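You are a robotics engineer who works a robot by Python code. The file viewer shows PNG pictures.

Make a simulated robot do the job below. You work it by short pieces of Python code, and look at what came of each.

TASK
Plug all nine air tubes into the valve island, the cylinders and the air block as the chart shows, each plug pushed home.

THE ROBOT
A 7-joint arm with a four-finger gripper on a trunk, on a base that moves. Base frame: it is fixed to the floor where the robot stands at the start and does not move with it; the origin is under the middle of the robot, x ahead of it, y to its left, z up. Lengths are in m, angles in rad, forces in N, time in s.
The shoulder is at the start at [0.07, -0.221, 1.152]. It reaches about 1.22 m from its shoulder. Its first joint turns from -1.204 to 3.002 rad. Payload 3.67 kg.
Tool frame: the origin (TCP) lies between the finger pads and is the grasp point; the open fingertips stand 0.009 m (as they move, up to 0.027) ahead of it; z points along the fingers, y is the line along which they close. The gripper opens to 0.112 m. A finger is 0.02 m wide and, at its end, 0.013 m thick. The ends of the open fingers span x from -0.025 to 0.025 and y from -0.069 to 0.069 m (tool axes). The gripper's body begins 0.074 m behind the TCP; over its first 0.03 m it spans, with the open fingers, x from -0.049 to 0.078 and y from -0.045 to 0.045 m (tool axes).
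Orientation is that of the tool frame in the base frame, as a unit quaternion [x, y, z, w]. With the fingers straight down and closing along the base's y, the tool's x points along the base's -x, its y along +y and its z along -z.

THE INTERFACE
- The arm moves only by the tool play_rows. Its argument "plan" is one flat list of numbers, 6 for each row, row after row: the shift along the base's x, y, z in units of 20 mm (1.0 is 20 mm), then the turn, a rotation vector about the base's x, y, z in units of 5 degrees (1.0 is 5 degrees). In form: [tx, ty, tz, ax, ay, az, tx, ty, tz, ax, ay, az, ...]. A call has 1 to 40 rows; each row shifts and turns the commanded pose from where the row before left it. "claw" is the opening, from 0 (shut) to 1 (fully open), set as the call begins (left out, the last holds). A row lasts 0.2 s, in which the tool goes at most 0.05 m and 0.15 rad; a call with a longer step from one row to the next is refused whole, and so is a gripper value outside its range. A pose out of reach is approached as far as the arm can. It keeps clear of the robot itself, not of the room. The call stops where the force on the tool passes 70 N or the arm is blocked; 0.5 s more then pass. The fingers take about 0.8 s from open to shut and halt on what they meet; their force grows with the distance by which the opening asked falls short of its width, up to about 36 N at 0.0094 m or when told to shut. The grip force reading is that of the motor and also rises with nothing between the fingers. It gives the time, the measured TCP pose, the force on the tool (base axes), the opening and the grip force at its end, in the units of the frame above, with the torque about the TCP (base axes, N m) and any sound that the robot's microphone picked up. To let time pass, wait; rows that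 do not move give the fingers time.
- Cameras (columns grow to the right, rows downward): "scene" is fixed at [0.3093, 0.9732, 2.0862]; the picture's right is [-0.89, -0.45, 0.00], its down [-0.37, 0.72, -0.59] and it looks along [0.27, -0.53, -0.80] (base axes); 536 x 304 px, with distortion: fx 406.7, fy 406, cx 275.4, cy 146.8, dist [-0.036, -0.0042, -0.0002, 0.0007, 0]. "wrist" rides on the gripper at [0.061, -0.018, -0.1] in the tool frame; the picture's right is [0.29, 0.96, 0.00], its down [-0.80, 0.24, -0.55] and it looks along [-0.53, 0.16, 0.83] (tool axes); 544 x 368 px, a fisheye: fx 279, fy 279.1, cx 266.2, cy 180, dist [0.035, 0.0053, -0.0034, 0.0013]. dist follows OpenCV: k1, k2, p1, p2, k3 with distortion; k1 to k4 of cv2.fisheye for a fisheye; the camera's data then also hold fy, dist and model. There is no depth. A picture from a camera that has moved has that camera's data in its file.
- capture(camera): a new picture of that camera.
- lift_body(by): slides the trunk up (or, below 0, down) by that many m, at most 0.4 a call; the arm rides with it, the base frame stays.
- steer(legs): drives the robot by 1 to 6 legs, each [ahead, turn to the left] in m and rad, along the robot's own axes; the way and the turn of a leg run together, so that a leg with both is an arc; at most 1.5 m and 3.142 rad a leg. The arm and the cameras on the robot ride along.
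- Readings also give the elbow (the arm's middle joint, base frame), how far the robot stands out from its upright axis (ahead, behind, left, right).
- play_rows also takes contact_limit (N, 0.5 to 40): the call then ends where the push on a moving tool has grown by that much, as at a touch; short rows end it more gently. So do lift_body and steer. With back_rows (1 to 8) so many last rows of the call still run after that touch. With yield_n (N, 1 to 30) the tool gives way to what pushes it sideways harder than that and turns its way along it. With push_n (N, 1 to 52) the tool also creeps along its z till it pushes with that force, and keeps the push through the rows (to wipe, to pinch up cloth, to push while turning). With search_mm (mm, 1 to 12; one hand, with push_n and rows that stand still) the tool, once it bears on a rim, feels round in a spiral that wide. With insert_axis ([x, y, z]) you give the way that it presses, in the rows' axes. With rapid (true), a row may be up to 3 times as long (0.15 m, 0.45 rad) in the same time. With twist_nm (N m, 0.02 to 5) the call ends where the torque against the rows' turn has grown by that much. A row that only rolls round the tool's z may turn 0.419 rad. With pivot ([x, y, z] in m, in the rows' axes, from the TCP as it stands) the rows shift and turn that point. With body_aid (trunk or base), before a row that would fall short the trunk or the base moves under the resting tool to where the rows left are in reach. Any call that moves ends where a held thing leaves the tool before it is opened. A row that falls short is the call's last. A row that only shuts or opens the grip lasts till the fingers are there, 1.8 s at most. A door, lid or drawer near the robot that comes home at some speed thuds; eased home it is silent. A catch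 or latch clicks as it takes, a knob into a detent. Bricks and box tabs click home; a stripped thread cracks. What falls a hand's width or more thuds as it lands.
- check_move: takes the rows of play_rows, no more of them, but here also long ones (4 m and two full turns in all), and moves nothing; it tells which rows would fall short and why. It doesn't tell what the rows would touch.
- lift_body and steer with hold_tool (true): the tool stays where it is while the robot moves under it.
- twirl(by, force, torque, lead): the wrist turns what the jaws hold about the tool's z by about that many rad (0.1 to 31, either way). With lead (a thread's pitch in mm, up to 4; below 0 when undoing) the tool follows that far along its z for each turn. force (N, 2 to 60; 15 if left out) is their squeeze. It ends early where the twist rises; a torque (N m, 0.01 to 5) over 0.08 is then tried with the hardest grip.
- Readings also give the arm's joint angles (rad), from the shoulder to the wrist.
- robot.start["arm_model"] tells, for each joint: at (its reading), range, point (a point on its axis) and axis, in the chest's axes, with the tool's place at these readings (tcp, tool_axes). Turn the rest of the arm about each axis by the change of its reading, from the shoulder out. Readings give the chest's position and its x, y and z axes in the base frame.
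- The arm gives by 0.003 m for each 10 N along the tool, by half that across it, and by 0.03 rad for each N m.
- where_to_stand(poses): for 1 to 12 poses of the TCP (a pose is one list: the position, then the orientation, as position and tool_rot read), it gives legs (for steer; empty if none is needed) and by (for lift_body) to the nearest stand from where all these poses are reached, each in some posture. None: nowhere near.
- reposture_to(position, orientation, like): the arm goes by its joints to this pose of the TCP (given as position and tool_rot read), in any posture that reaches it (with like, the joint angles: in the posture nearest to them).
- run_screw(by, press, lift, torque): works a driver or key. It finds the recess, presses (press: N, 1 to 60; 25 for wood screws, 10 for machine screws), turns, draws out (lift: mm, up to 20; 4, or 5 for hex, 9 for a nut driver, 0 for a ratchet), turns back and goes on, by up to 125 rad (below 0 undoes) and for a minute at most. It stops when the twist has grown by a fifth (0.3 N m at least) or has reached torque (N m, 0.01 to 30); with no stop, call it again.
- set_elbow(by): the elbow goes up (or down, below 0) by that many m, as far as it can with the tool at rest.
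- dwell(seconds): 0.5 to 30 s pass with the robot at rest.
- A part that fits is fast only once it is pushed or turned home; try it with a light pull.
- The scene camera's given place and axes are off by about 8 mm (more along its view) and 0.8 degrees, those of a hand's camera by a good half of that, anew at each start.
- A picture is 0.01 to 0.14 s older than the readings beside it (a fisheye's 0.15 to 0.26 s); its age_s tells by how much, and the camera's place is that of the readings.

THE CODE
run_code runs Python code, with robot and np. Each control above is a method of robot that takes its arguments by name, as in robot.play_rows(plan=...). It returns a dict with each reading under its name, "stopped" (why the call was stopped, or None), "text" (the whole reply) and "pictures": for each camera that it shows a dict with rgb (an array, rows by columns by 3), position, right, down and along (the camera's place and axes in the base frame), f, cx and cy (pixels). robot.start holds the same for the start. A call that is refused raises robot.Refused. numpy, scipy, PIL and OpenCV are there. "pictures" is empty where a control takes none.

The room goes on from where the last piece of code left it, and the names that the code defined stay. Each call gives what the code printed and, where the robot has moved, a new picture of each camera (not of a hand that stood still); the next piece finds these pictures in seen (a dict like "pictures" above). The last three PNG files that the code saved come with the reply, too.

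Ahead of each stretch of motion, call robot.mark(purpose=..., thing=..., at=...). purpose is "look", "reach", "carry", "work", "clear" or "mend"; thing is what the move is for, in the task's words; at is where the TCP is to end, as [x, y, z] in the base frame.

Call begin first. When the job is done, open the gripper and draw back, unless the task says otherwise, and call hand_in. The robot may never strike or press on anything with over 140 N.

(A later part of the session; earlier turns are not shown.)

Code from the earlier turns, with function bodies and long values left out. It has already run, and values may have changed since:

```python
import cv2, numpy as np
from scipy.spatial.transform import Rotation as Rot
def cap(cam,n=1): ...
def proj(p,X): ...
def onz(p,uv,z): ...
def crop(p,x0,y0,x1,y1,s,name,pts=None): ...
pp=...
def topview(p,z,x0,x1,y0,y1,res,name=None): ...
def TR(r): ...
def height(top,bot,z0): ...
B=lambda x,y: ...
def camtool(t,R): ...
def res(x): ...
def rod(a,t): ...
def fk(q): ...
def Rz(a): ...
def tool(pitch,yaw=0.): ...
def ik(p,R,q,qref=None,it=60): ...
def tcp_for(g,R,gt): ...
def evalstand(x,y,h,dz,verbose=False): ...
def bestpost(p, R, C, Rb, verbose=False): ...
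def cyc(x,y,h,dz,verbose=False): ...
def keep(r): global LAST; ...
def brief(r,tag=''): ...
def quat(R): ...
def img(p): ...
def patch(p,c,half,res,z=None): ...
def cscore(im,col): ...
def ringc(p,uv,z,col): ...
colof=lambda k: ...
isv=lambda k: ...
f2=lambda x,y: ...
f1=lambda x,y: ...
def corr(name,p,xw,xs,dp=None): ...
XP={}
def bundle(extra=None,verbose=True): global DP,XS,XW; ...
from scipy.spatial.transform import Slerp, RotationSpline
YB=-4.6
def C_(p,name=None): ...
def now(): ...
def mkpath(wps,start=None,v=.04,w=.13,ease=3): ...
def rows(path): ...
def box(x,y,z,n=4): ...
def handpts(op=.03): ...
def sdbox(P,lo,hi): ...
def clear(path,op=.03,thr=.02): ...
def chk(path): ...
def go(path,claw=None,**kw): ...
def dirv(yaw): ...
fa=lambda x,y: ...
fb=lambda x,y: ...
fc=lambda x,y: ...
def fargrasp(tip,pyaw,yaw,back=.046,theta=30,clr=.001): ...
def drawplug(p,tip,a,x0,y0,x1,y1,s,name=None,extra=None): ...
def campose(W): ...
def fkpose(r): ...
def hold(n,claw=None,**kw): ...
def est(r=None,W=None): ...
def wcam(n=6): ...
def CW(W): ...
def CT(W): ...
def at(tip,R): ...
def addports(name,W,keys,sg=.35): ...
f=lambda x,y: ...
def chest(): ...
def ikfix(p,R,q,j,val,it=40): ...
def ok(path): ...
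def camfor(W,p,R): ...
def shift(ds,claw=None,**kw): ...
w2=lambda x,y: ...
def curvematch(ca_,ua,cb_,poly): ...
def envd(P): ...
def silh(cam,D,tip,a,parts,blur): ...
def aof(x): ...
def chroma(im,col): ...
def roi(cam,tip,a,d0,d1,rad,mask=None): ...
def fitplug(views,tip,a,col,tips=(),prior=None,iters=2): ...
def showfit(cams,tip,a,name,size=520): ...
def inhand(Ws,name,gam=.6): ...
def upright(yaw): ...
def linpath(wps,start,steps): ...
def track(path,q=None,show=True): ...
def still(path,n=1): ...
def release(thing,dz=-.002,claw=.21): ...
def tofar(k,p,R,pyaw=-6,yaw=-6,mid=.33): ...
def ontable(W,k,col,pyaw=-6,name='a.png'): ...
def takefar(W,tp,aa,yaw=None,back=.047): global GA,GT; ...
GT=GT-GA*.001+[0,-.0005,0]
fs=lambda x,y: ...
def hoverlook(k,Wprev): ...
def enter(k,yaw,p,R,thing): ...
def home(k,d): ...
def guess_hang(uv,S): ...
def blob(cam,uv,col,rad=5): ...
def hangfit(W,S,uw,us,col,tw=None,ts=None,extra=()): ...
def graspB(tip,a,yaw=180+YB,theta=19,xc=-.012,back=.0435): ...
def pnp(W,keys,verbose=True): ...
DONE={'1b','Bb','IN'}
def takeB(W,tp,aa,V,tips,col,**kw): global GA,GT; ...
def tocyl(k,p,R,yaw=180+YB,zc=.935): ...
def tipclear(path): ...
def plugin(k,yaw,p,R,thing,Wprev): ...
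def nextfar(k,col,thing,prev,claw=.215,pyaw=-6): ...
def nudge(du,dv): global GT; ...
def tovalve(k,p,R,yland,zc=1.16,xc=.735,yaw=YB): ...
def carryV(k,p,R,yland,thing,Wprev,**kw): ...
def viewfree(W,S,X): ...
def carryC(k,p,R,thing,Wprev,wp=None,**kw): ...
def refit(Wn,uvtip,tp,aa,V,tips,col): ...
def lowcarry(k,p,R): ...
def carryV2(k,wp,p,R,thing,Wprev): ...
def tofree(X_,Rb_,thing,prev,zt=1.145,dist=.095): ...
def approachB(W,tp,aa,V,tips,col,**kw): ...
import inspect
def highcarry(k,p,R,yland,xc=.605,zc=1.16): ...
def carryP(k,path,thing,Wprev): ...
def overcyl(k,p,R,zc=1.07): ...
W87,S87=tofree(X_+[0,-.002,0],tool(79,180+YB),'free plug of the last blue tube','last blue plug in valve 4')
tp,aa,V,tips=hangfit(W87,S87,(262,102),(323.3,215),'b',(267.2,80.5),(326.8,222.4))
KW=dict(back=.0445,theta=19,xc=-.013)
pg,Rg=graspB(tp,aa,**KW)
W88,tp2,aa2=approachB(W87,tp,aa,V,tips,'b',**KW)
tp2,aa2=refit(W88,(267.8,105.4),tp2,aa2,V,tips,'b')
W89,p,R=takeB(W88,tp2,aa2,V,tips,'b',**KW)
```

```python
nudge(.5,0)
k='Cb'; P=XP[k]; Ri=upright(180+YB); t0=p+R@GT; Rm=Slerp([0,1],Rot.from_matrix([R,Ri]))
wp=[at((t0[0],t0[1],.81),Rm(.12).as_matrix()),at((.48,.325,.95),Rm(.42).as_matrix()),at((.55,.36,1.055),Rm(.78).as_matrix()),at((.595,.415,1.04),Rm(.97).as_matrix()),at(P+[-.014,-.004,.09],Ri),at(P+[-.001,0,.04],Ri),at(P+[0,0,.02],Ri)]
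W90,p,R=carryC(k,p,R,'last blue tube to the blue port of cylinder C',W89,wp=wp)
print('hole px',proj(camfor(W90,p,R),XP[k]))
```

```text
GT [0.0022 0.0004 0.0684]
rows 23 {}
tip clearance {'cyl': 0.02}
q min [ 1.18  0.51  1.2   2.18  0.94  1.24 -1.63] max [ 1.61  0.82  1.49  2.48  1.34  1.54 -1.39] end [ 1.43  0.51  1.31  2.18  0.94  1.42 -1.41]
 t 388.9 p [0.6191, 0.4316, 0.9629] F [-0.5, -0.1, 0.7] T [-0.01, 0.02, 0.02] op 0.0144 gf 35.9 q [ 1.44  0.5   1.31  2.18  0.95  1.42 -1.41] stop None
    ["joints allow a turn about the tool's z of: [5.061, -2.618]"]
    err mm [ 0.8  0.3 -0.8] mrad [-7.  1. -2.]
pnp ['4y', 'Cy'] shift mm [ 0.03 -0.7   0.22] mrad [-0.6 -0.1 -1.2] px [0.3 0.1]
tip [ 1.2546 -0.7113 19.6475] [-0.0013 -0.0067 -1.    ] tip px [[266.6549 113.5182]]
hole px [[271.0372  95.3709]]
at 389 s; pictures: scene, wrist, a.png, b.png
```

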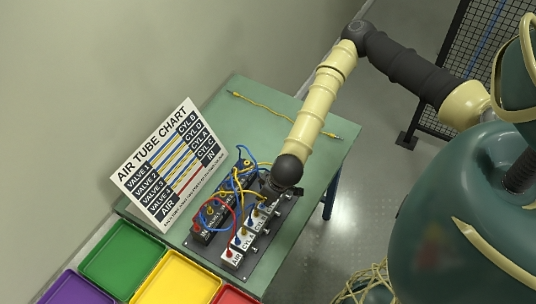

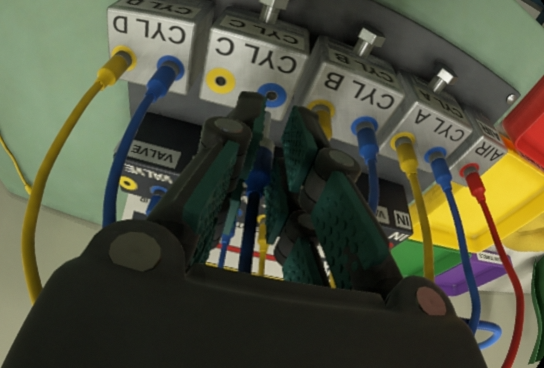

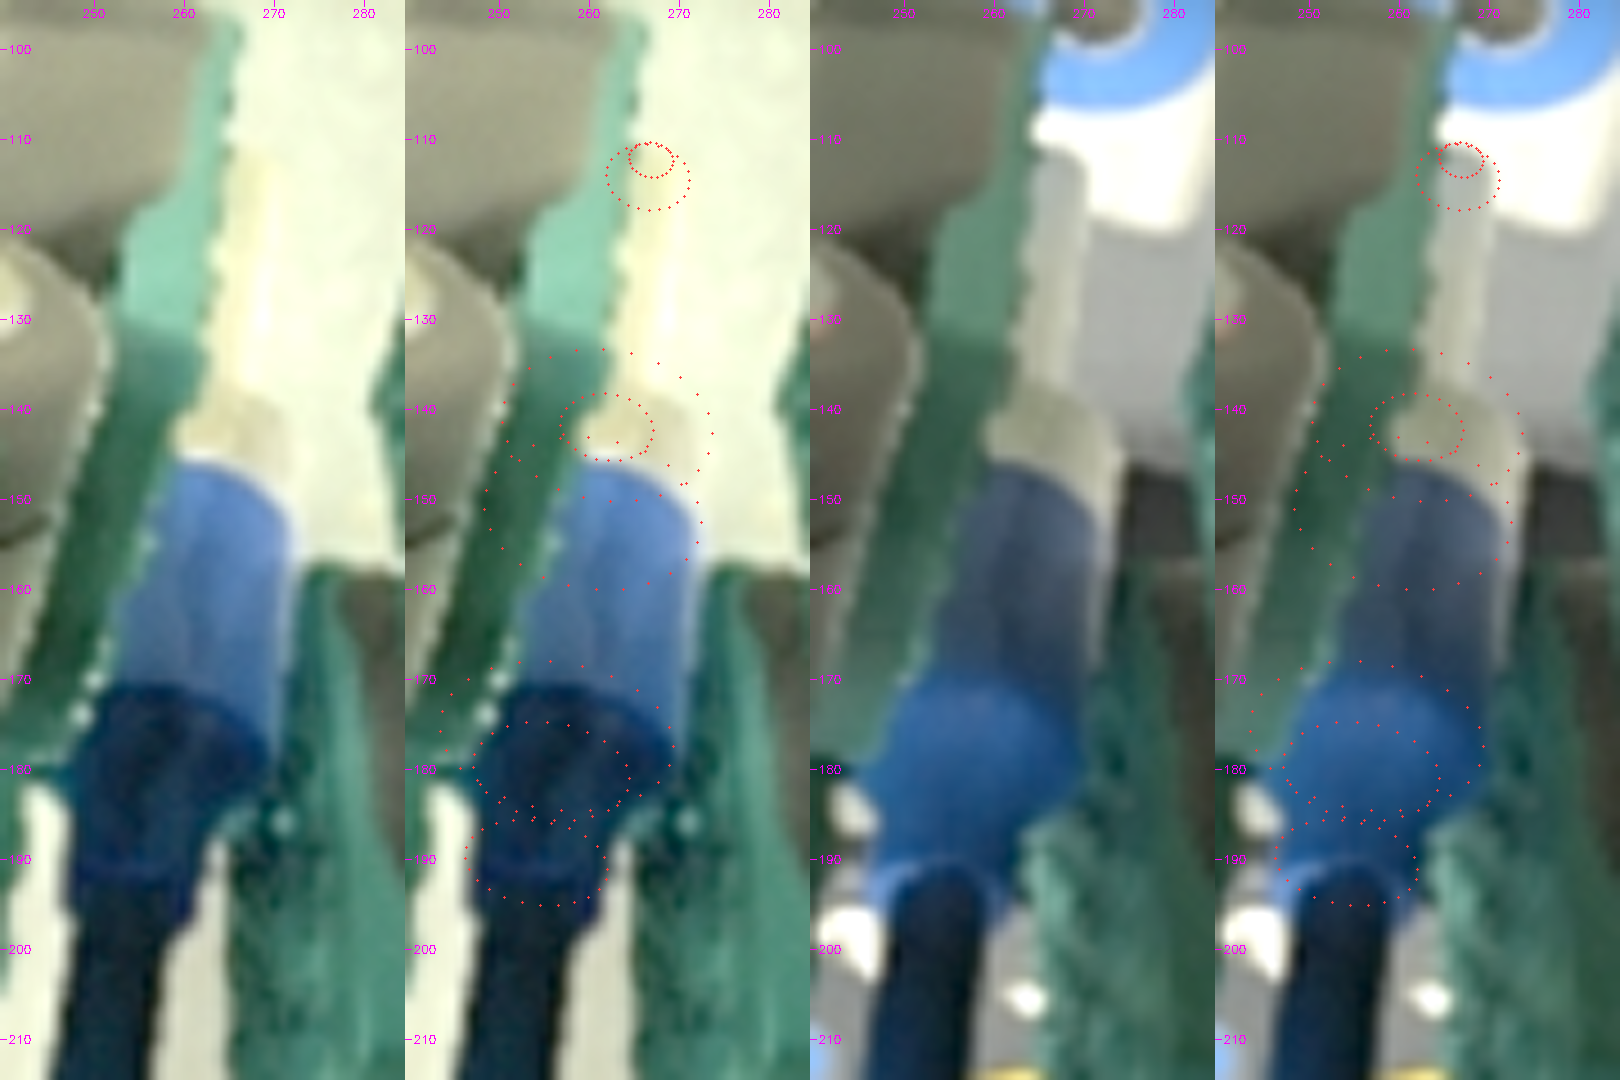

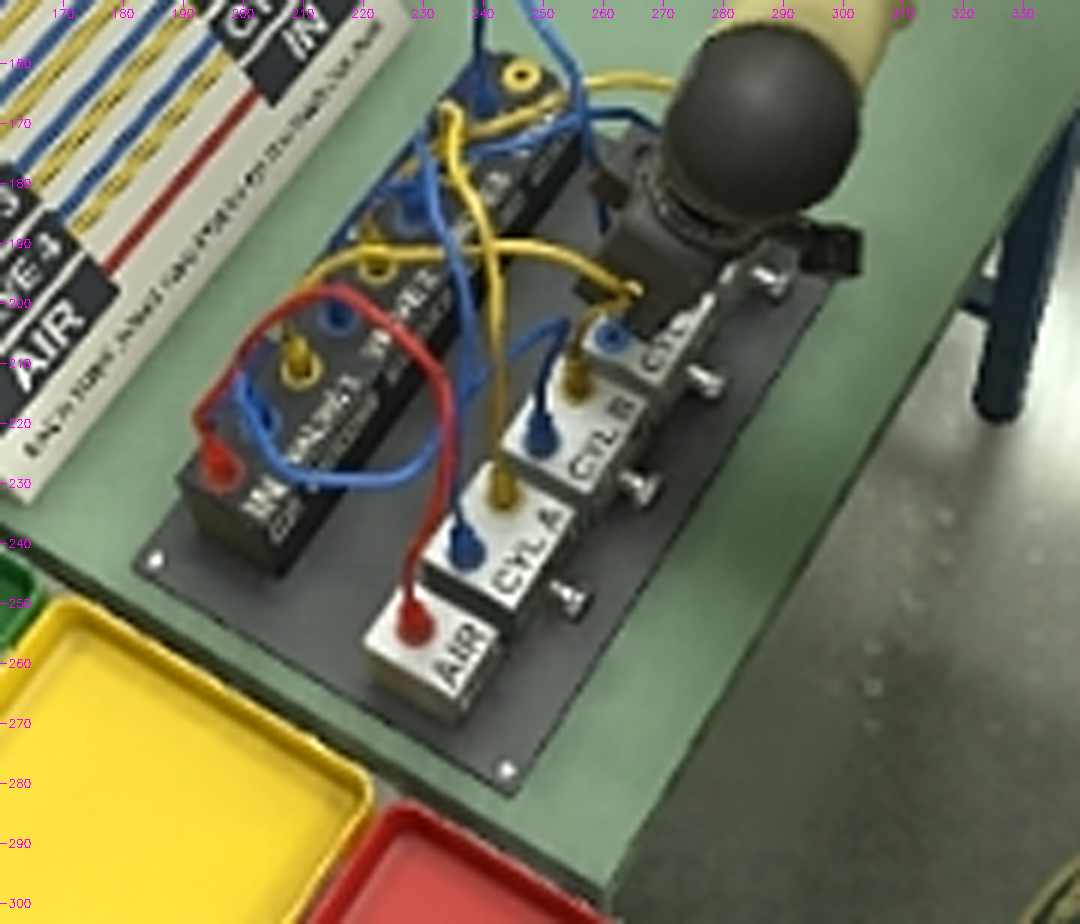

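```python
nudge(-.3,.2)
snap,W91,p,R=plugin('Cb',180+YB,p,R,'last blue plug into the blue port of cylinder C',W90)
```

```text
GT [0.002  0.0002 0.0684]
 t 390.8 p [0.6156, 0.4308, 0.9422] F [-0.1, -0.3, -0.9] T [0.0, -0.01, -0.01] op 0.0144 gf 35.8 q [ 1.4   0.51  1.29  2.17  0.9   1.4  -1.4 ] stop stopped in row 7: the force on the tool changed by as much as was asked; the commanded pose now lies on the row's line, as far along as the tool got
    ["joints allow a turn about the tool's z of: [5.236, -2.618]", "stopped in row 7: the force on the tool changed by as much as was asked; the commanded pose now lies on the row's line, as far along as the tool got"]
    err mm [-2.6 -0.7  9.6] mrad [ 5.  0. -2.]
tip [-1.3812 -0.6256 -1.8122]
pnp ['4y', 'Cy'] shift mm [ 0.26 -0.87  0.23] mrad [-0.4  0.1 -0.6] px [0.1 0.2]
hole px [[266.6196 117.2709]] tip px [[266.3747 113.7369]]
at 391 s; pictures: scene, wrist, a.png
```

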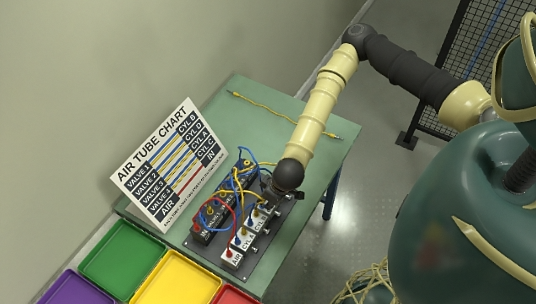

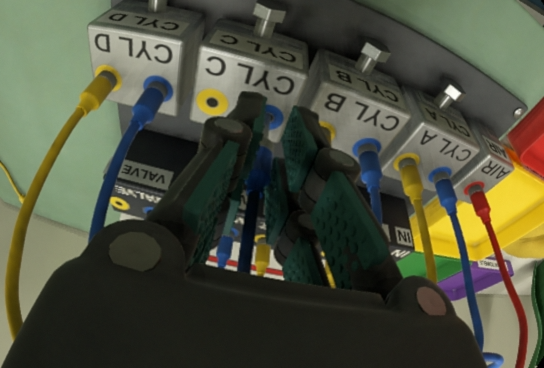

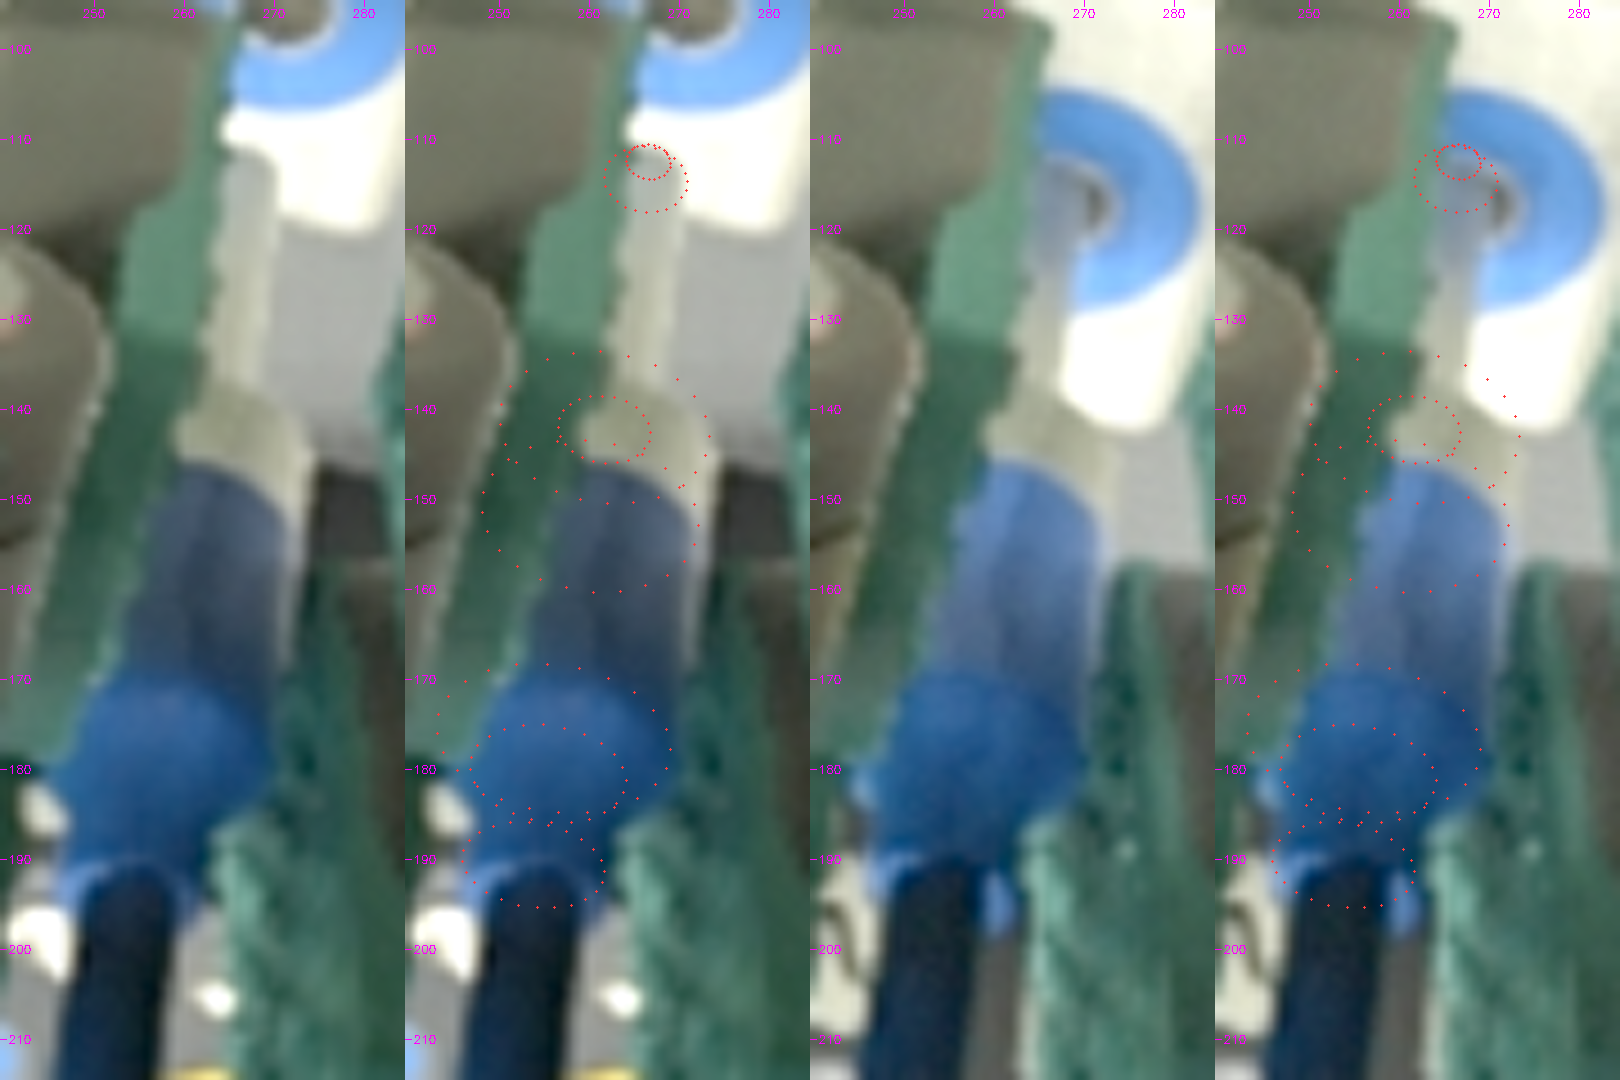

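```python
c=camfor(W91,p,R); a_=onz(c,np.array([266.2,113.7]),XP['Cb'][2]+.0003)[0]; b_=onz(c,np.array([267.3,117.2]),XP['Cb'][2])[0]; dd=b_-a_; print(dd*1000)
GT=R.T@(a_-p); print('GT',GT)
robot.mark(purpose='work',thing='last blue plug into the blue port of cylinder C',at=[float(v) for v in p+[dd[0],dd[1],-.028]])
r=shift([[dd[0]*.6,dd[1]*.6,.0012],[dd[0]*.4,dd[1]*.4,0],[0,0,-.002],[0,0,-.003],[0,0,-.003],[0,0,-.003]],contact_limit=7)
Wa=wcam(3); p,R=pnp(Wa,list(pp),False); d=p+R@GT-XP['Cb']; print(d*1000)
if d[2]<-.005:
    snap,W92,p,R=home('Cb',d+[0,0,.0005]); inhand([Wa,W92],'a.png')
    if snap: DONE.add('Cb')
else: inhand([W91,Wa],'a.png')
```

```text
[ 2.8716  1.2881 -0.3   ]
GT [ 0.0029 -0.0001  0.0659]
 t 392.4 p [0.6181, 0.4311, 0.9327] F [-3.2, -1.8, 0.4] T [-0.07, 0.11, -0.06] op 0.0144 gf 35.8 q [ 1.4   0.5   1.28  2.15  0.9   1.39 -1.41] stop None
    ["joints allow a turn about the tool's z of: [5.411, -2.618]"]
[-1.3316  0.3586 -7.9964]
 t 394.2 p [0.6194, 0.4318, 0.9128] F [0.3, -5.4, 19.5] T [-0.11, -0.35, -0.09] op 0.0144 gf 35.8 q [ 1.37  0.49  1.25  2.14  0.84  1.38 -1.4 ] stop None
    ["joints allow a turn about the tool's z of: [5.585, -2.793]", 'heard: snap']
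SNAP tip [  0.1001   0.4847 -28.9089] corner [-33.944    3.2402   0.3566]
 t 395.1 p [0.6188, 0.4317, 0.9122] F [2.0, -1.1, -9.8] T [0.04, 0.03, -0.02] op 0.0144 gf 36.1 q [ 1.38  0.49  1.25  2.14  0.87  1.37 -1.41] stop None
    ['mean force: [1.53, -1.1, -10.08]', "joints allow a turn about the tool's z of: [5.585, -2.618]"]
pulled: tip [ -0.4529   0.1889 -28.5482]
at 395 s; pictures: scene, wrist, a.png
```

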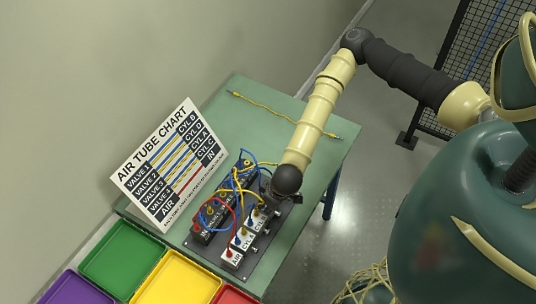

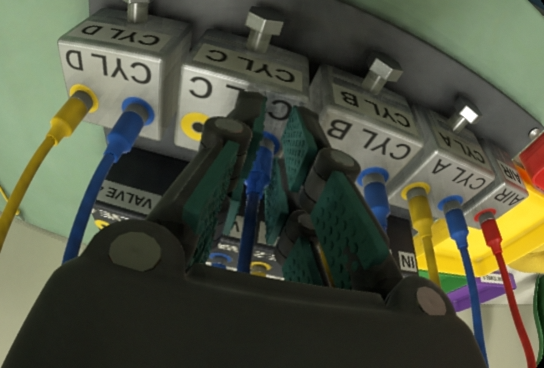

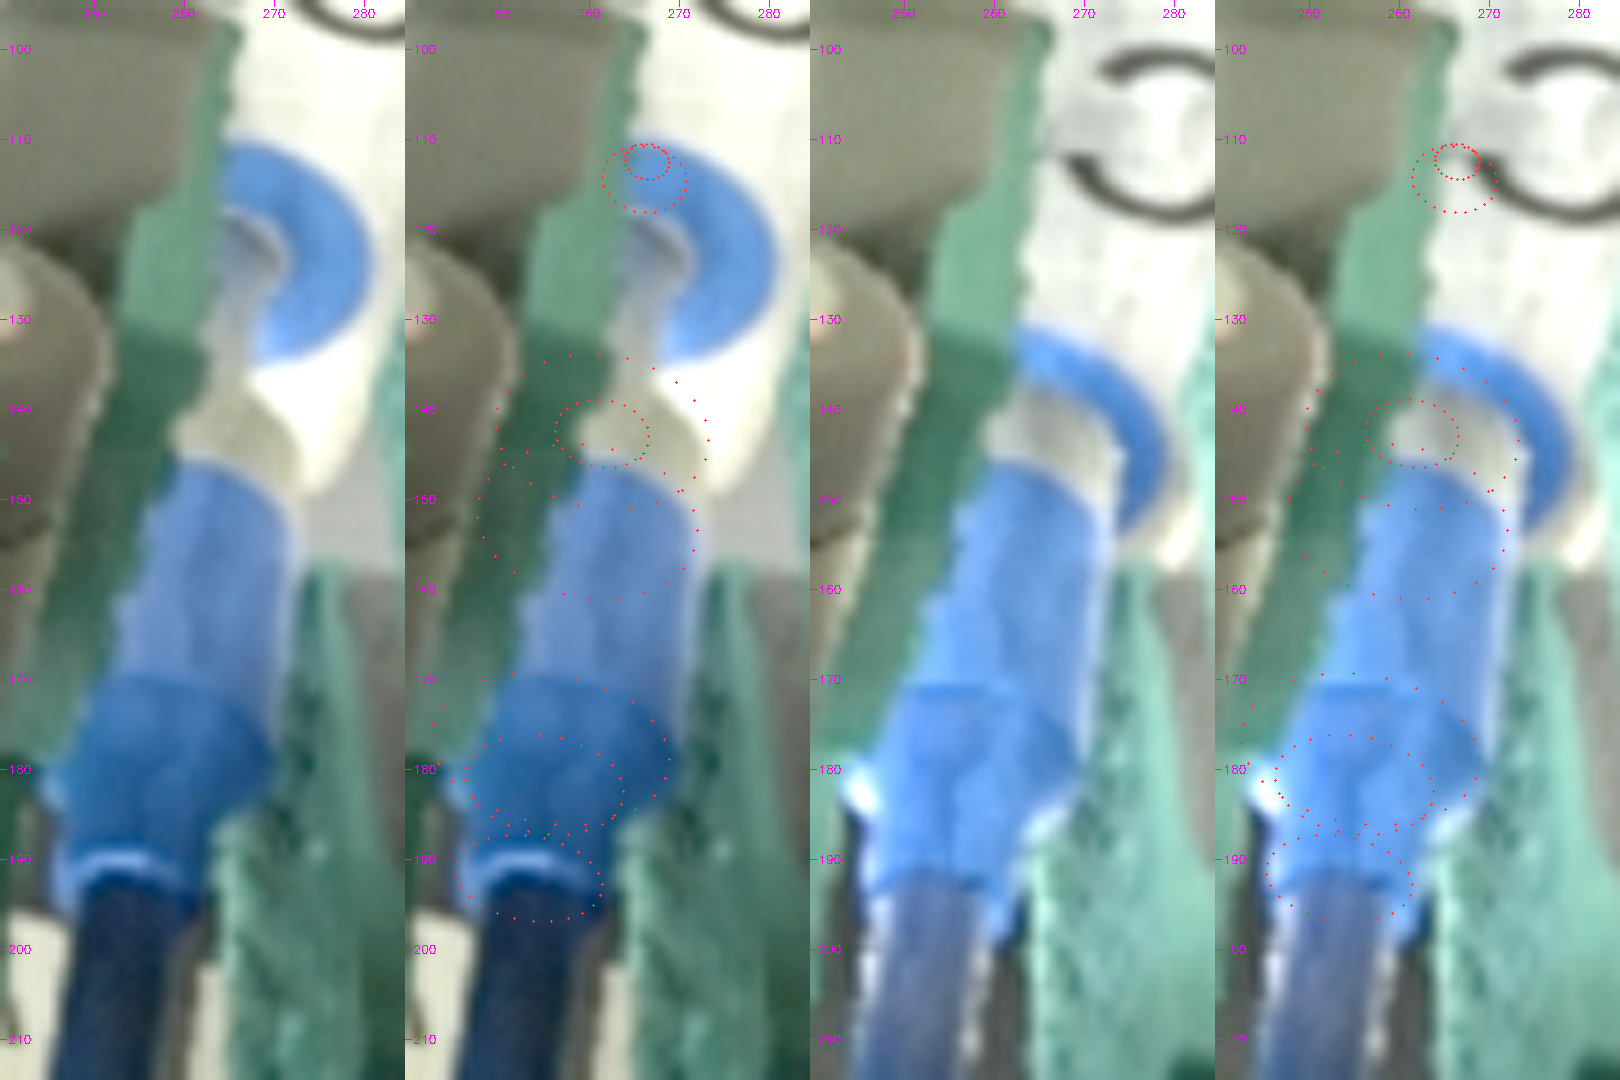

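```python
def nextfar(k,col,thing,prev,claw=.215,pyaw=-6):
    release(prev,claw=claw)
    p,R=est()
    wp,pg,Rg=tofar(k,p,R,pyaw=pyaw,yaw=pyaw)
    if p[1]>.42: wp.insert(1,((.56,p[1]-.04,1.02),tool(100,162)))
    robot.mark(purpose='reach',thing=thing,at=[float(v) for v in pg])
    path=still(mkpath(wp,start=(p,R),v=.04,w=.145)); clear(path,op=.026,thr=.012); Q=track(path)
    assert Q[:,5].min()>.2 and ok(path)
    r=go(path)
    W=wcam(); tp,aa=ontable(W,k,col,pyaw); return W,tp,aa
W93,tp,aa=nextfar('f3','y','far plug of the last yellow tube','last blue tube',claw=.21)
print(tp,aa); S=cap('scene',6); crop(S,160,140,340,304,6,'b.png');
```

```text
t 396.0 p [0.6179, 0.4326, 0.9148] F [0.0, 0.1, 0.9] T [0.01, -0.02, 0.02] op 0.0232 gf 0.1 q [ 1.38  0.5   1.27  2.14  0.87  1.38 -1.41] stop None
    ["joints allow a turn about the tool's z of: [5.585, -2.793]"]
rows 34 {('tips', 'cyl'): (0.0035, 0)}
q min [ 0.94  0.5   1.27  1.36  0.17  0.52 -1.4 ] max [1.46 1.32 1.83 2.3  1.47 1.55 1.25] end [0.95 0.81 1.82 1.36 0.17 0.52 1.24]
 t 403.8 p [0.9775, -0.012, 0.8685] F [-0.9, 0.4, -0.1] T [0.01, 0.02, 0.0] op 0.0232 gf 0.0 q [0.94 0.81 1.83 1.35 0.18 0.52 1.23] stop None
    ["joints allow a turn about the tool's z of: [2.443, -6.283]"]
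    err mm [ 1.6  1.2 -1. ] mrad [-0.  3.  5.]
tip [ 1.0381 -0.0199  0.8259] a [ 0.9978 -0.0664 -0.0002] tilt 0.0 az 356.2 sd mm [0.1 0.1 0.1] deg [0.1 0.2]
moved [-0.1116 -0.1299 -0.1974]
[ 1.0381 -0.0199  0.8259] [ 0.9978 -0.0664 -0.0002]
at 404 s; pictures: scene, wrist, a.png, b.png
```

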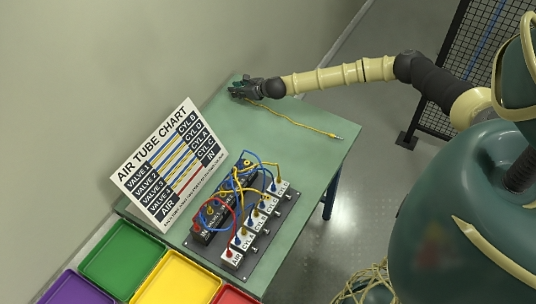

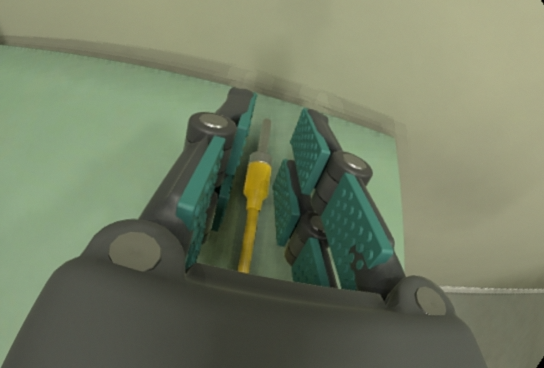

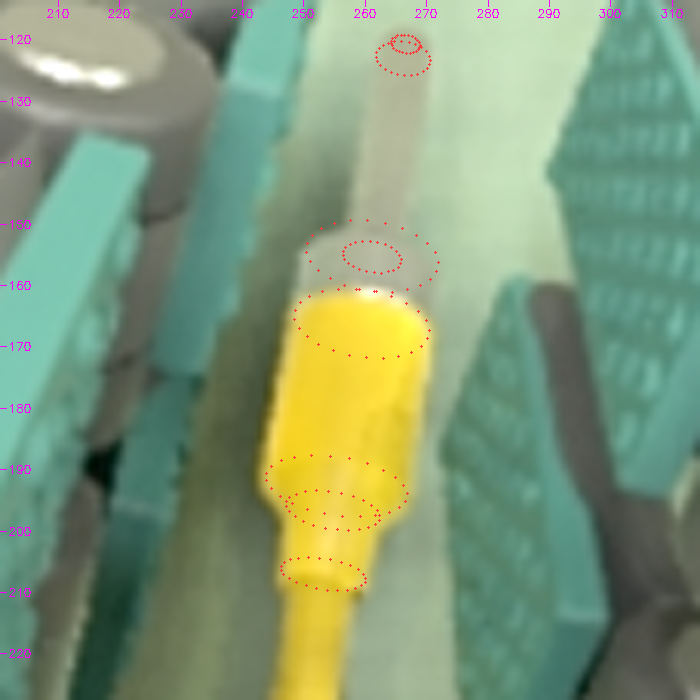

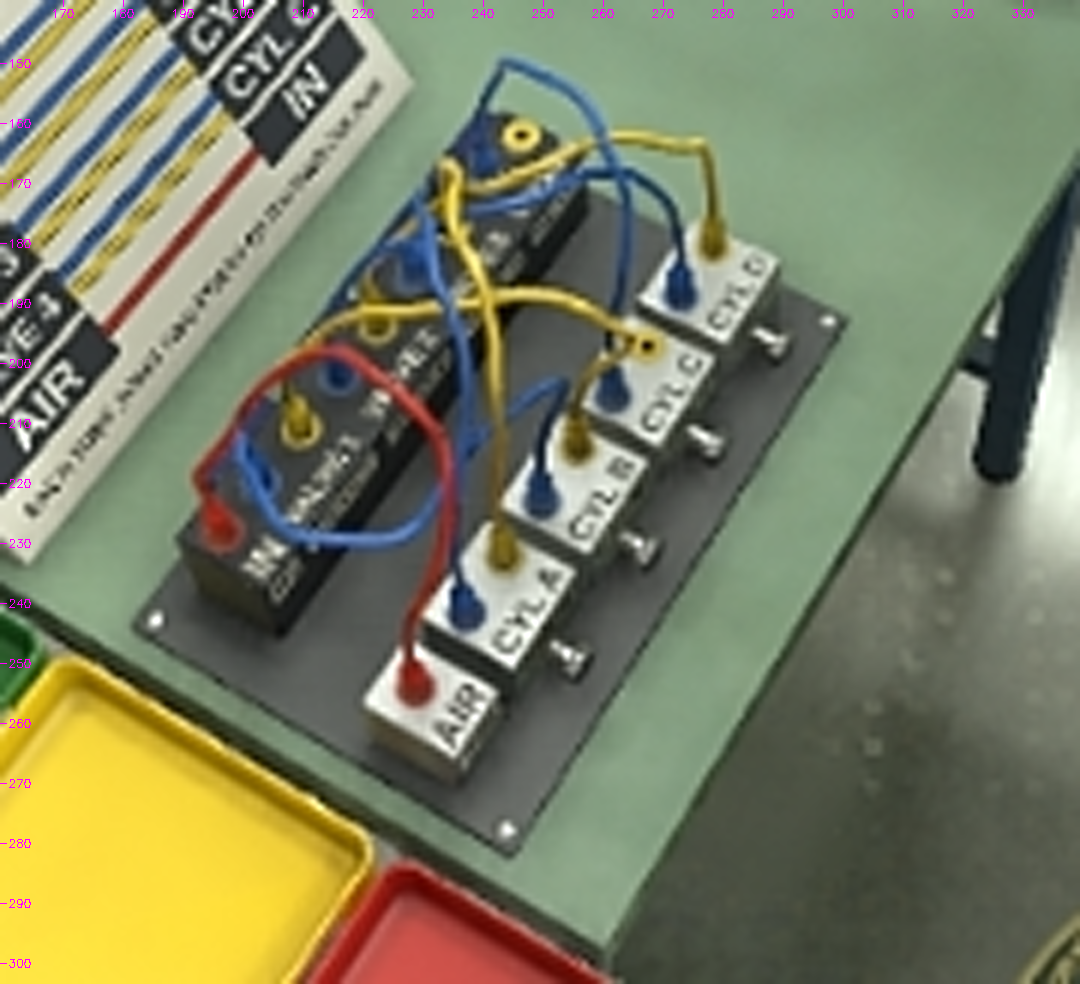

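```python
exec(inspect.getsource(pnp).replace('len(ob)<2','len(ob)<1'))
W94,p,R=takefar(W93,tp,aa,back=.048); nudge(.4,-1.0)
wp=highcarry('4y',p,R,.24,xc=.615,zc=1.14)
path=still(mkpath(wp,start=(p,R),v=.034,w=.125,ease=4)); clear(path,op=.014,thr=.015); tipclear(path); Q=track(path)
W95,p,R=carryP('4y',path,'last yellow tube to the yellow port of valve 4',W94)
print('hole px',proj(camfor(W95,p,R),XP['4y']))
```

```text
t 404.8 p [0.9784, -0.0162, 0.8561] F [-0.4, 0.8, 0.2] T [0.0, -0.01, 0.02] op 0.0232 gf 0.0 q [0.93 0.8  1.82 1.31 0.16 0.46 1.23] stop None
    ["joints allow a turn about the tool's z of: [2.443, -6.283]"]
    err mm [-1.2 -0.2  0.8] mrad [ 6. -6. -4.]
 t 405.6 p [0.9781, -0.0164, 0.8561] F [0.2, -0.4, 0.2] T [0.01, -0.02, 0.01] op 0.0133 gf 35.5 q [0.93 0.8  1.82 1.31 0.17 0.46 1.23] stop None
    ['mean force: [0.02, 0.19, -0.13]', "joints allow a turn about the tool's z of: [2.443, -6.283]"]
GT [ 0.0037 -0.0014  0.0668] GA [ 0.4982 -0.006   0.867 ]
GT [0.0044 0.0001 0.067 ]
rows 35 {('tips', 'table'): (0.0014, 0)}
tip clearance {'table': 0.007, 'valve': 0.02}
q min [0.94 0.44 1.7  1.33 0.18 0.48 0.83] max [1.44 1.1  1.89 2.04 1.77 1.92 1.22] end [1.27 0.44 1.7  1.33 1.7  1.85 0.87]
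 t 413.2 p [0.7887, 0.3056, 0.9802] F [-0.9, -1.0, -1.1] T [-0.01, 0.01, 0.0] op 0.0133 gf 35.5 q [1.46 0.44 1.39 1.34 1.92 1.68 0.83] stop None
    ["joints allow a turn about the tool's z of: [2.269, -3.84]"]
    err mm [ 0.1 -1.5  1.6] mrad [ 3. -4.  5.]
elbow [0.5413, -0.0011, 1.2879]
pnp ['4y', 'Cy'] shift mm [-0.29  0.44  0.47] mrad [ 0.8  0.9 -0.3] px [0.  0.1]
tip [-0.1605  0.1646 21.5413] [ 0.0017  0.0042 -1.    ] tip px [[267.2111 111.1337]]
hole px [[272.2979  88.3547]]
at 413 s; pictures: scene, wrist, a.png, b.png
```

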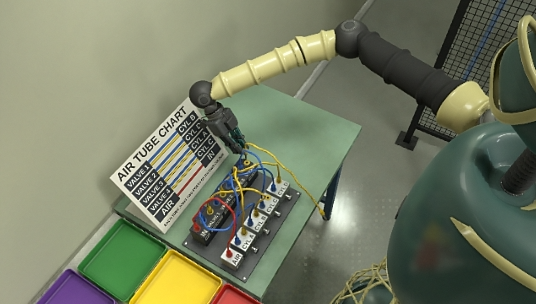

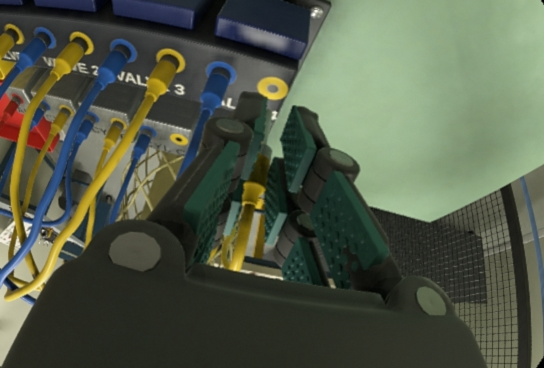

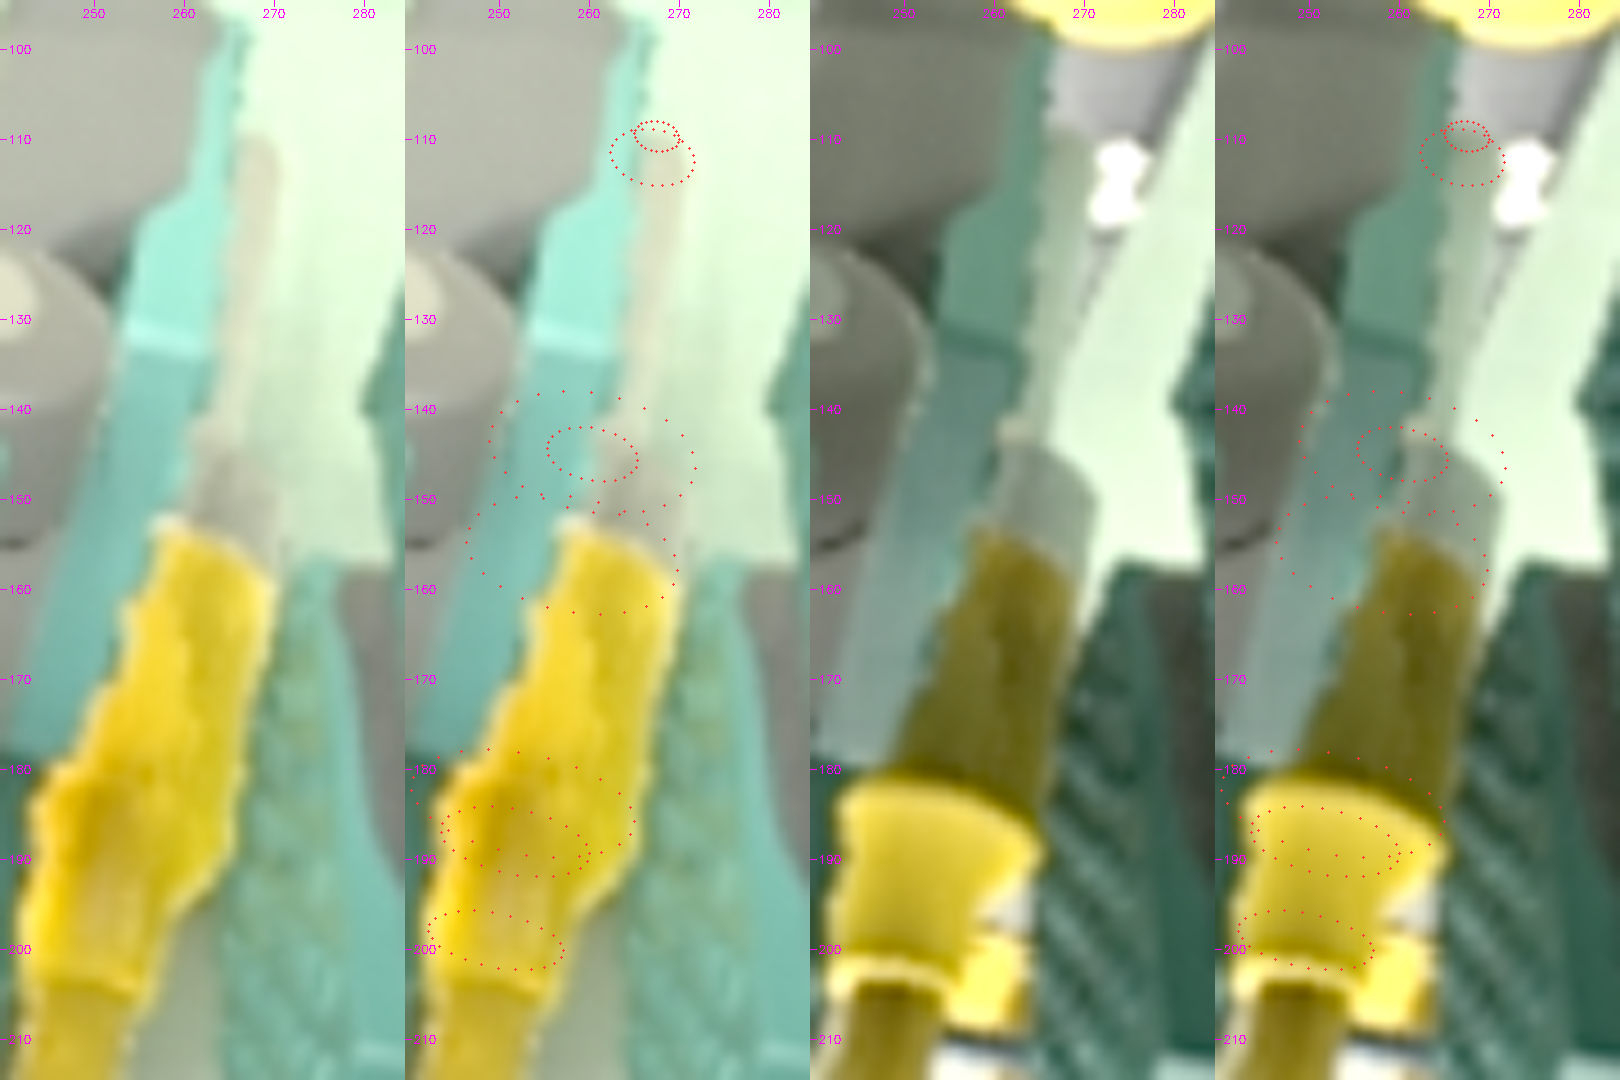

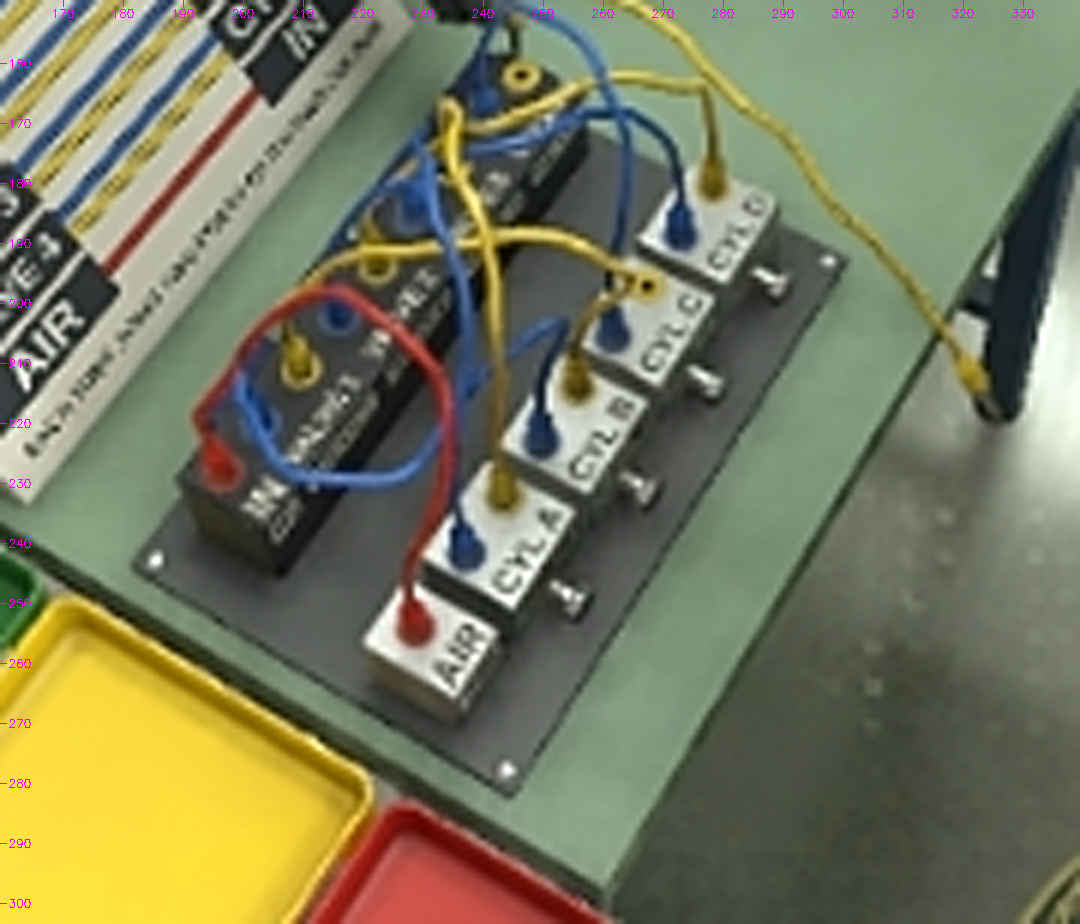

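```python
nudge(0,.5)
snap,W96,p,R=plugin('4y',YB,p,R,'last yellow plug into the yellow port of valve 4',W95)
S=cap('scene',6); crop(S,180,140,340,260,7,'b.png');
```

```text
GT [0.0041 0.0002 0.0669]
 t 415.1 p [0.7904, 0.307, 0.9571] F [-0.6, -0.8, 2.1] T [-0.02, 0.04, 0.03] op 0.0133 gf 35.7 q [1.44 0.43 1.38 1.31 1.91 1.66 0.81] stop stopped in row 7: the force on the tool changed by as much as was asked; the commanded pose now lies on the row's line, as far along as the tool got
    ["joints allow a turn about the tool's z of: [2.269, -3.84]", "stopped in row 7: the force on the tool changed by as much as was asked; the commanded pose now lies on the row's line, as far along as the tool got"]
    err mm [ 1.6 -0.2  9.7] mrad [0. 7. 2.]
tip [ 0.207  -0.1458 -0.5772]
pnp ['Cy'] shift mm [-0.05 -0.21 -0.03] mrad [-0.2 -0.   0.4] px [0.1]
hole px [[266.8138 112.4663]] tip px [[267.2311 111.6524]]
at 415 s; pictures: scene, wrist, a.png, b.png
```

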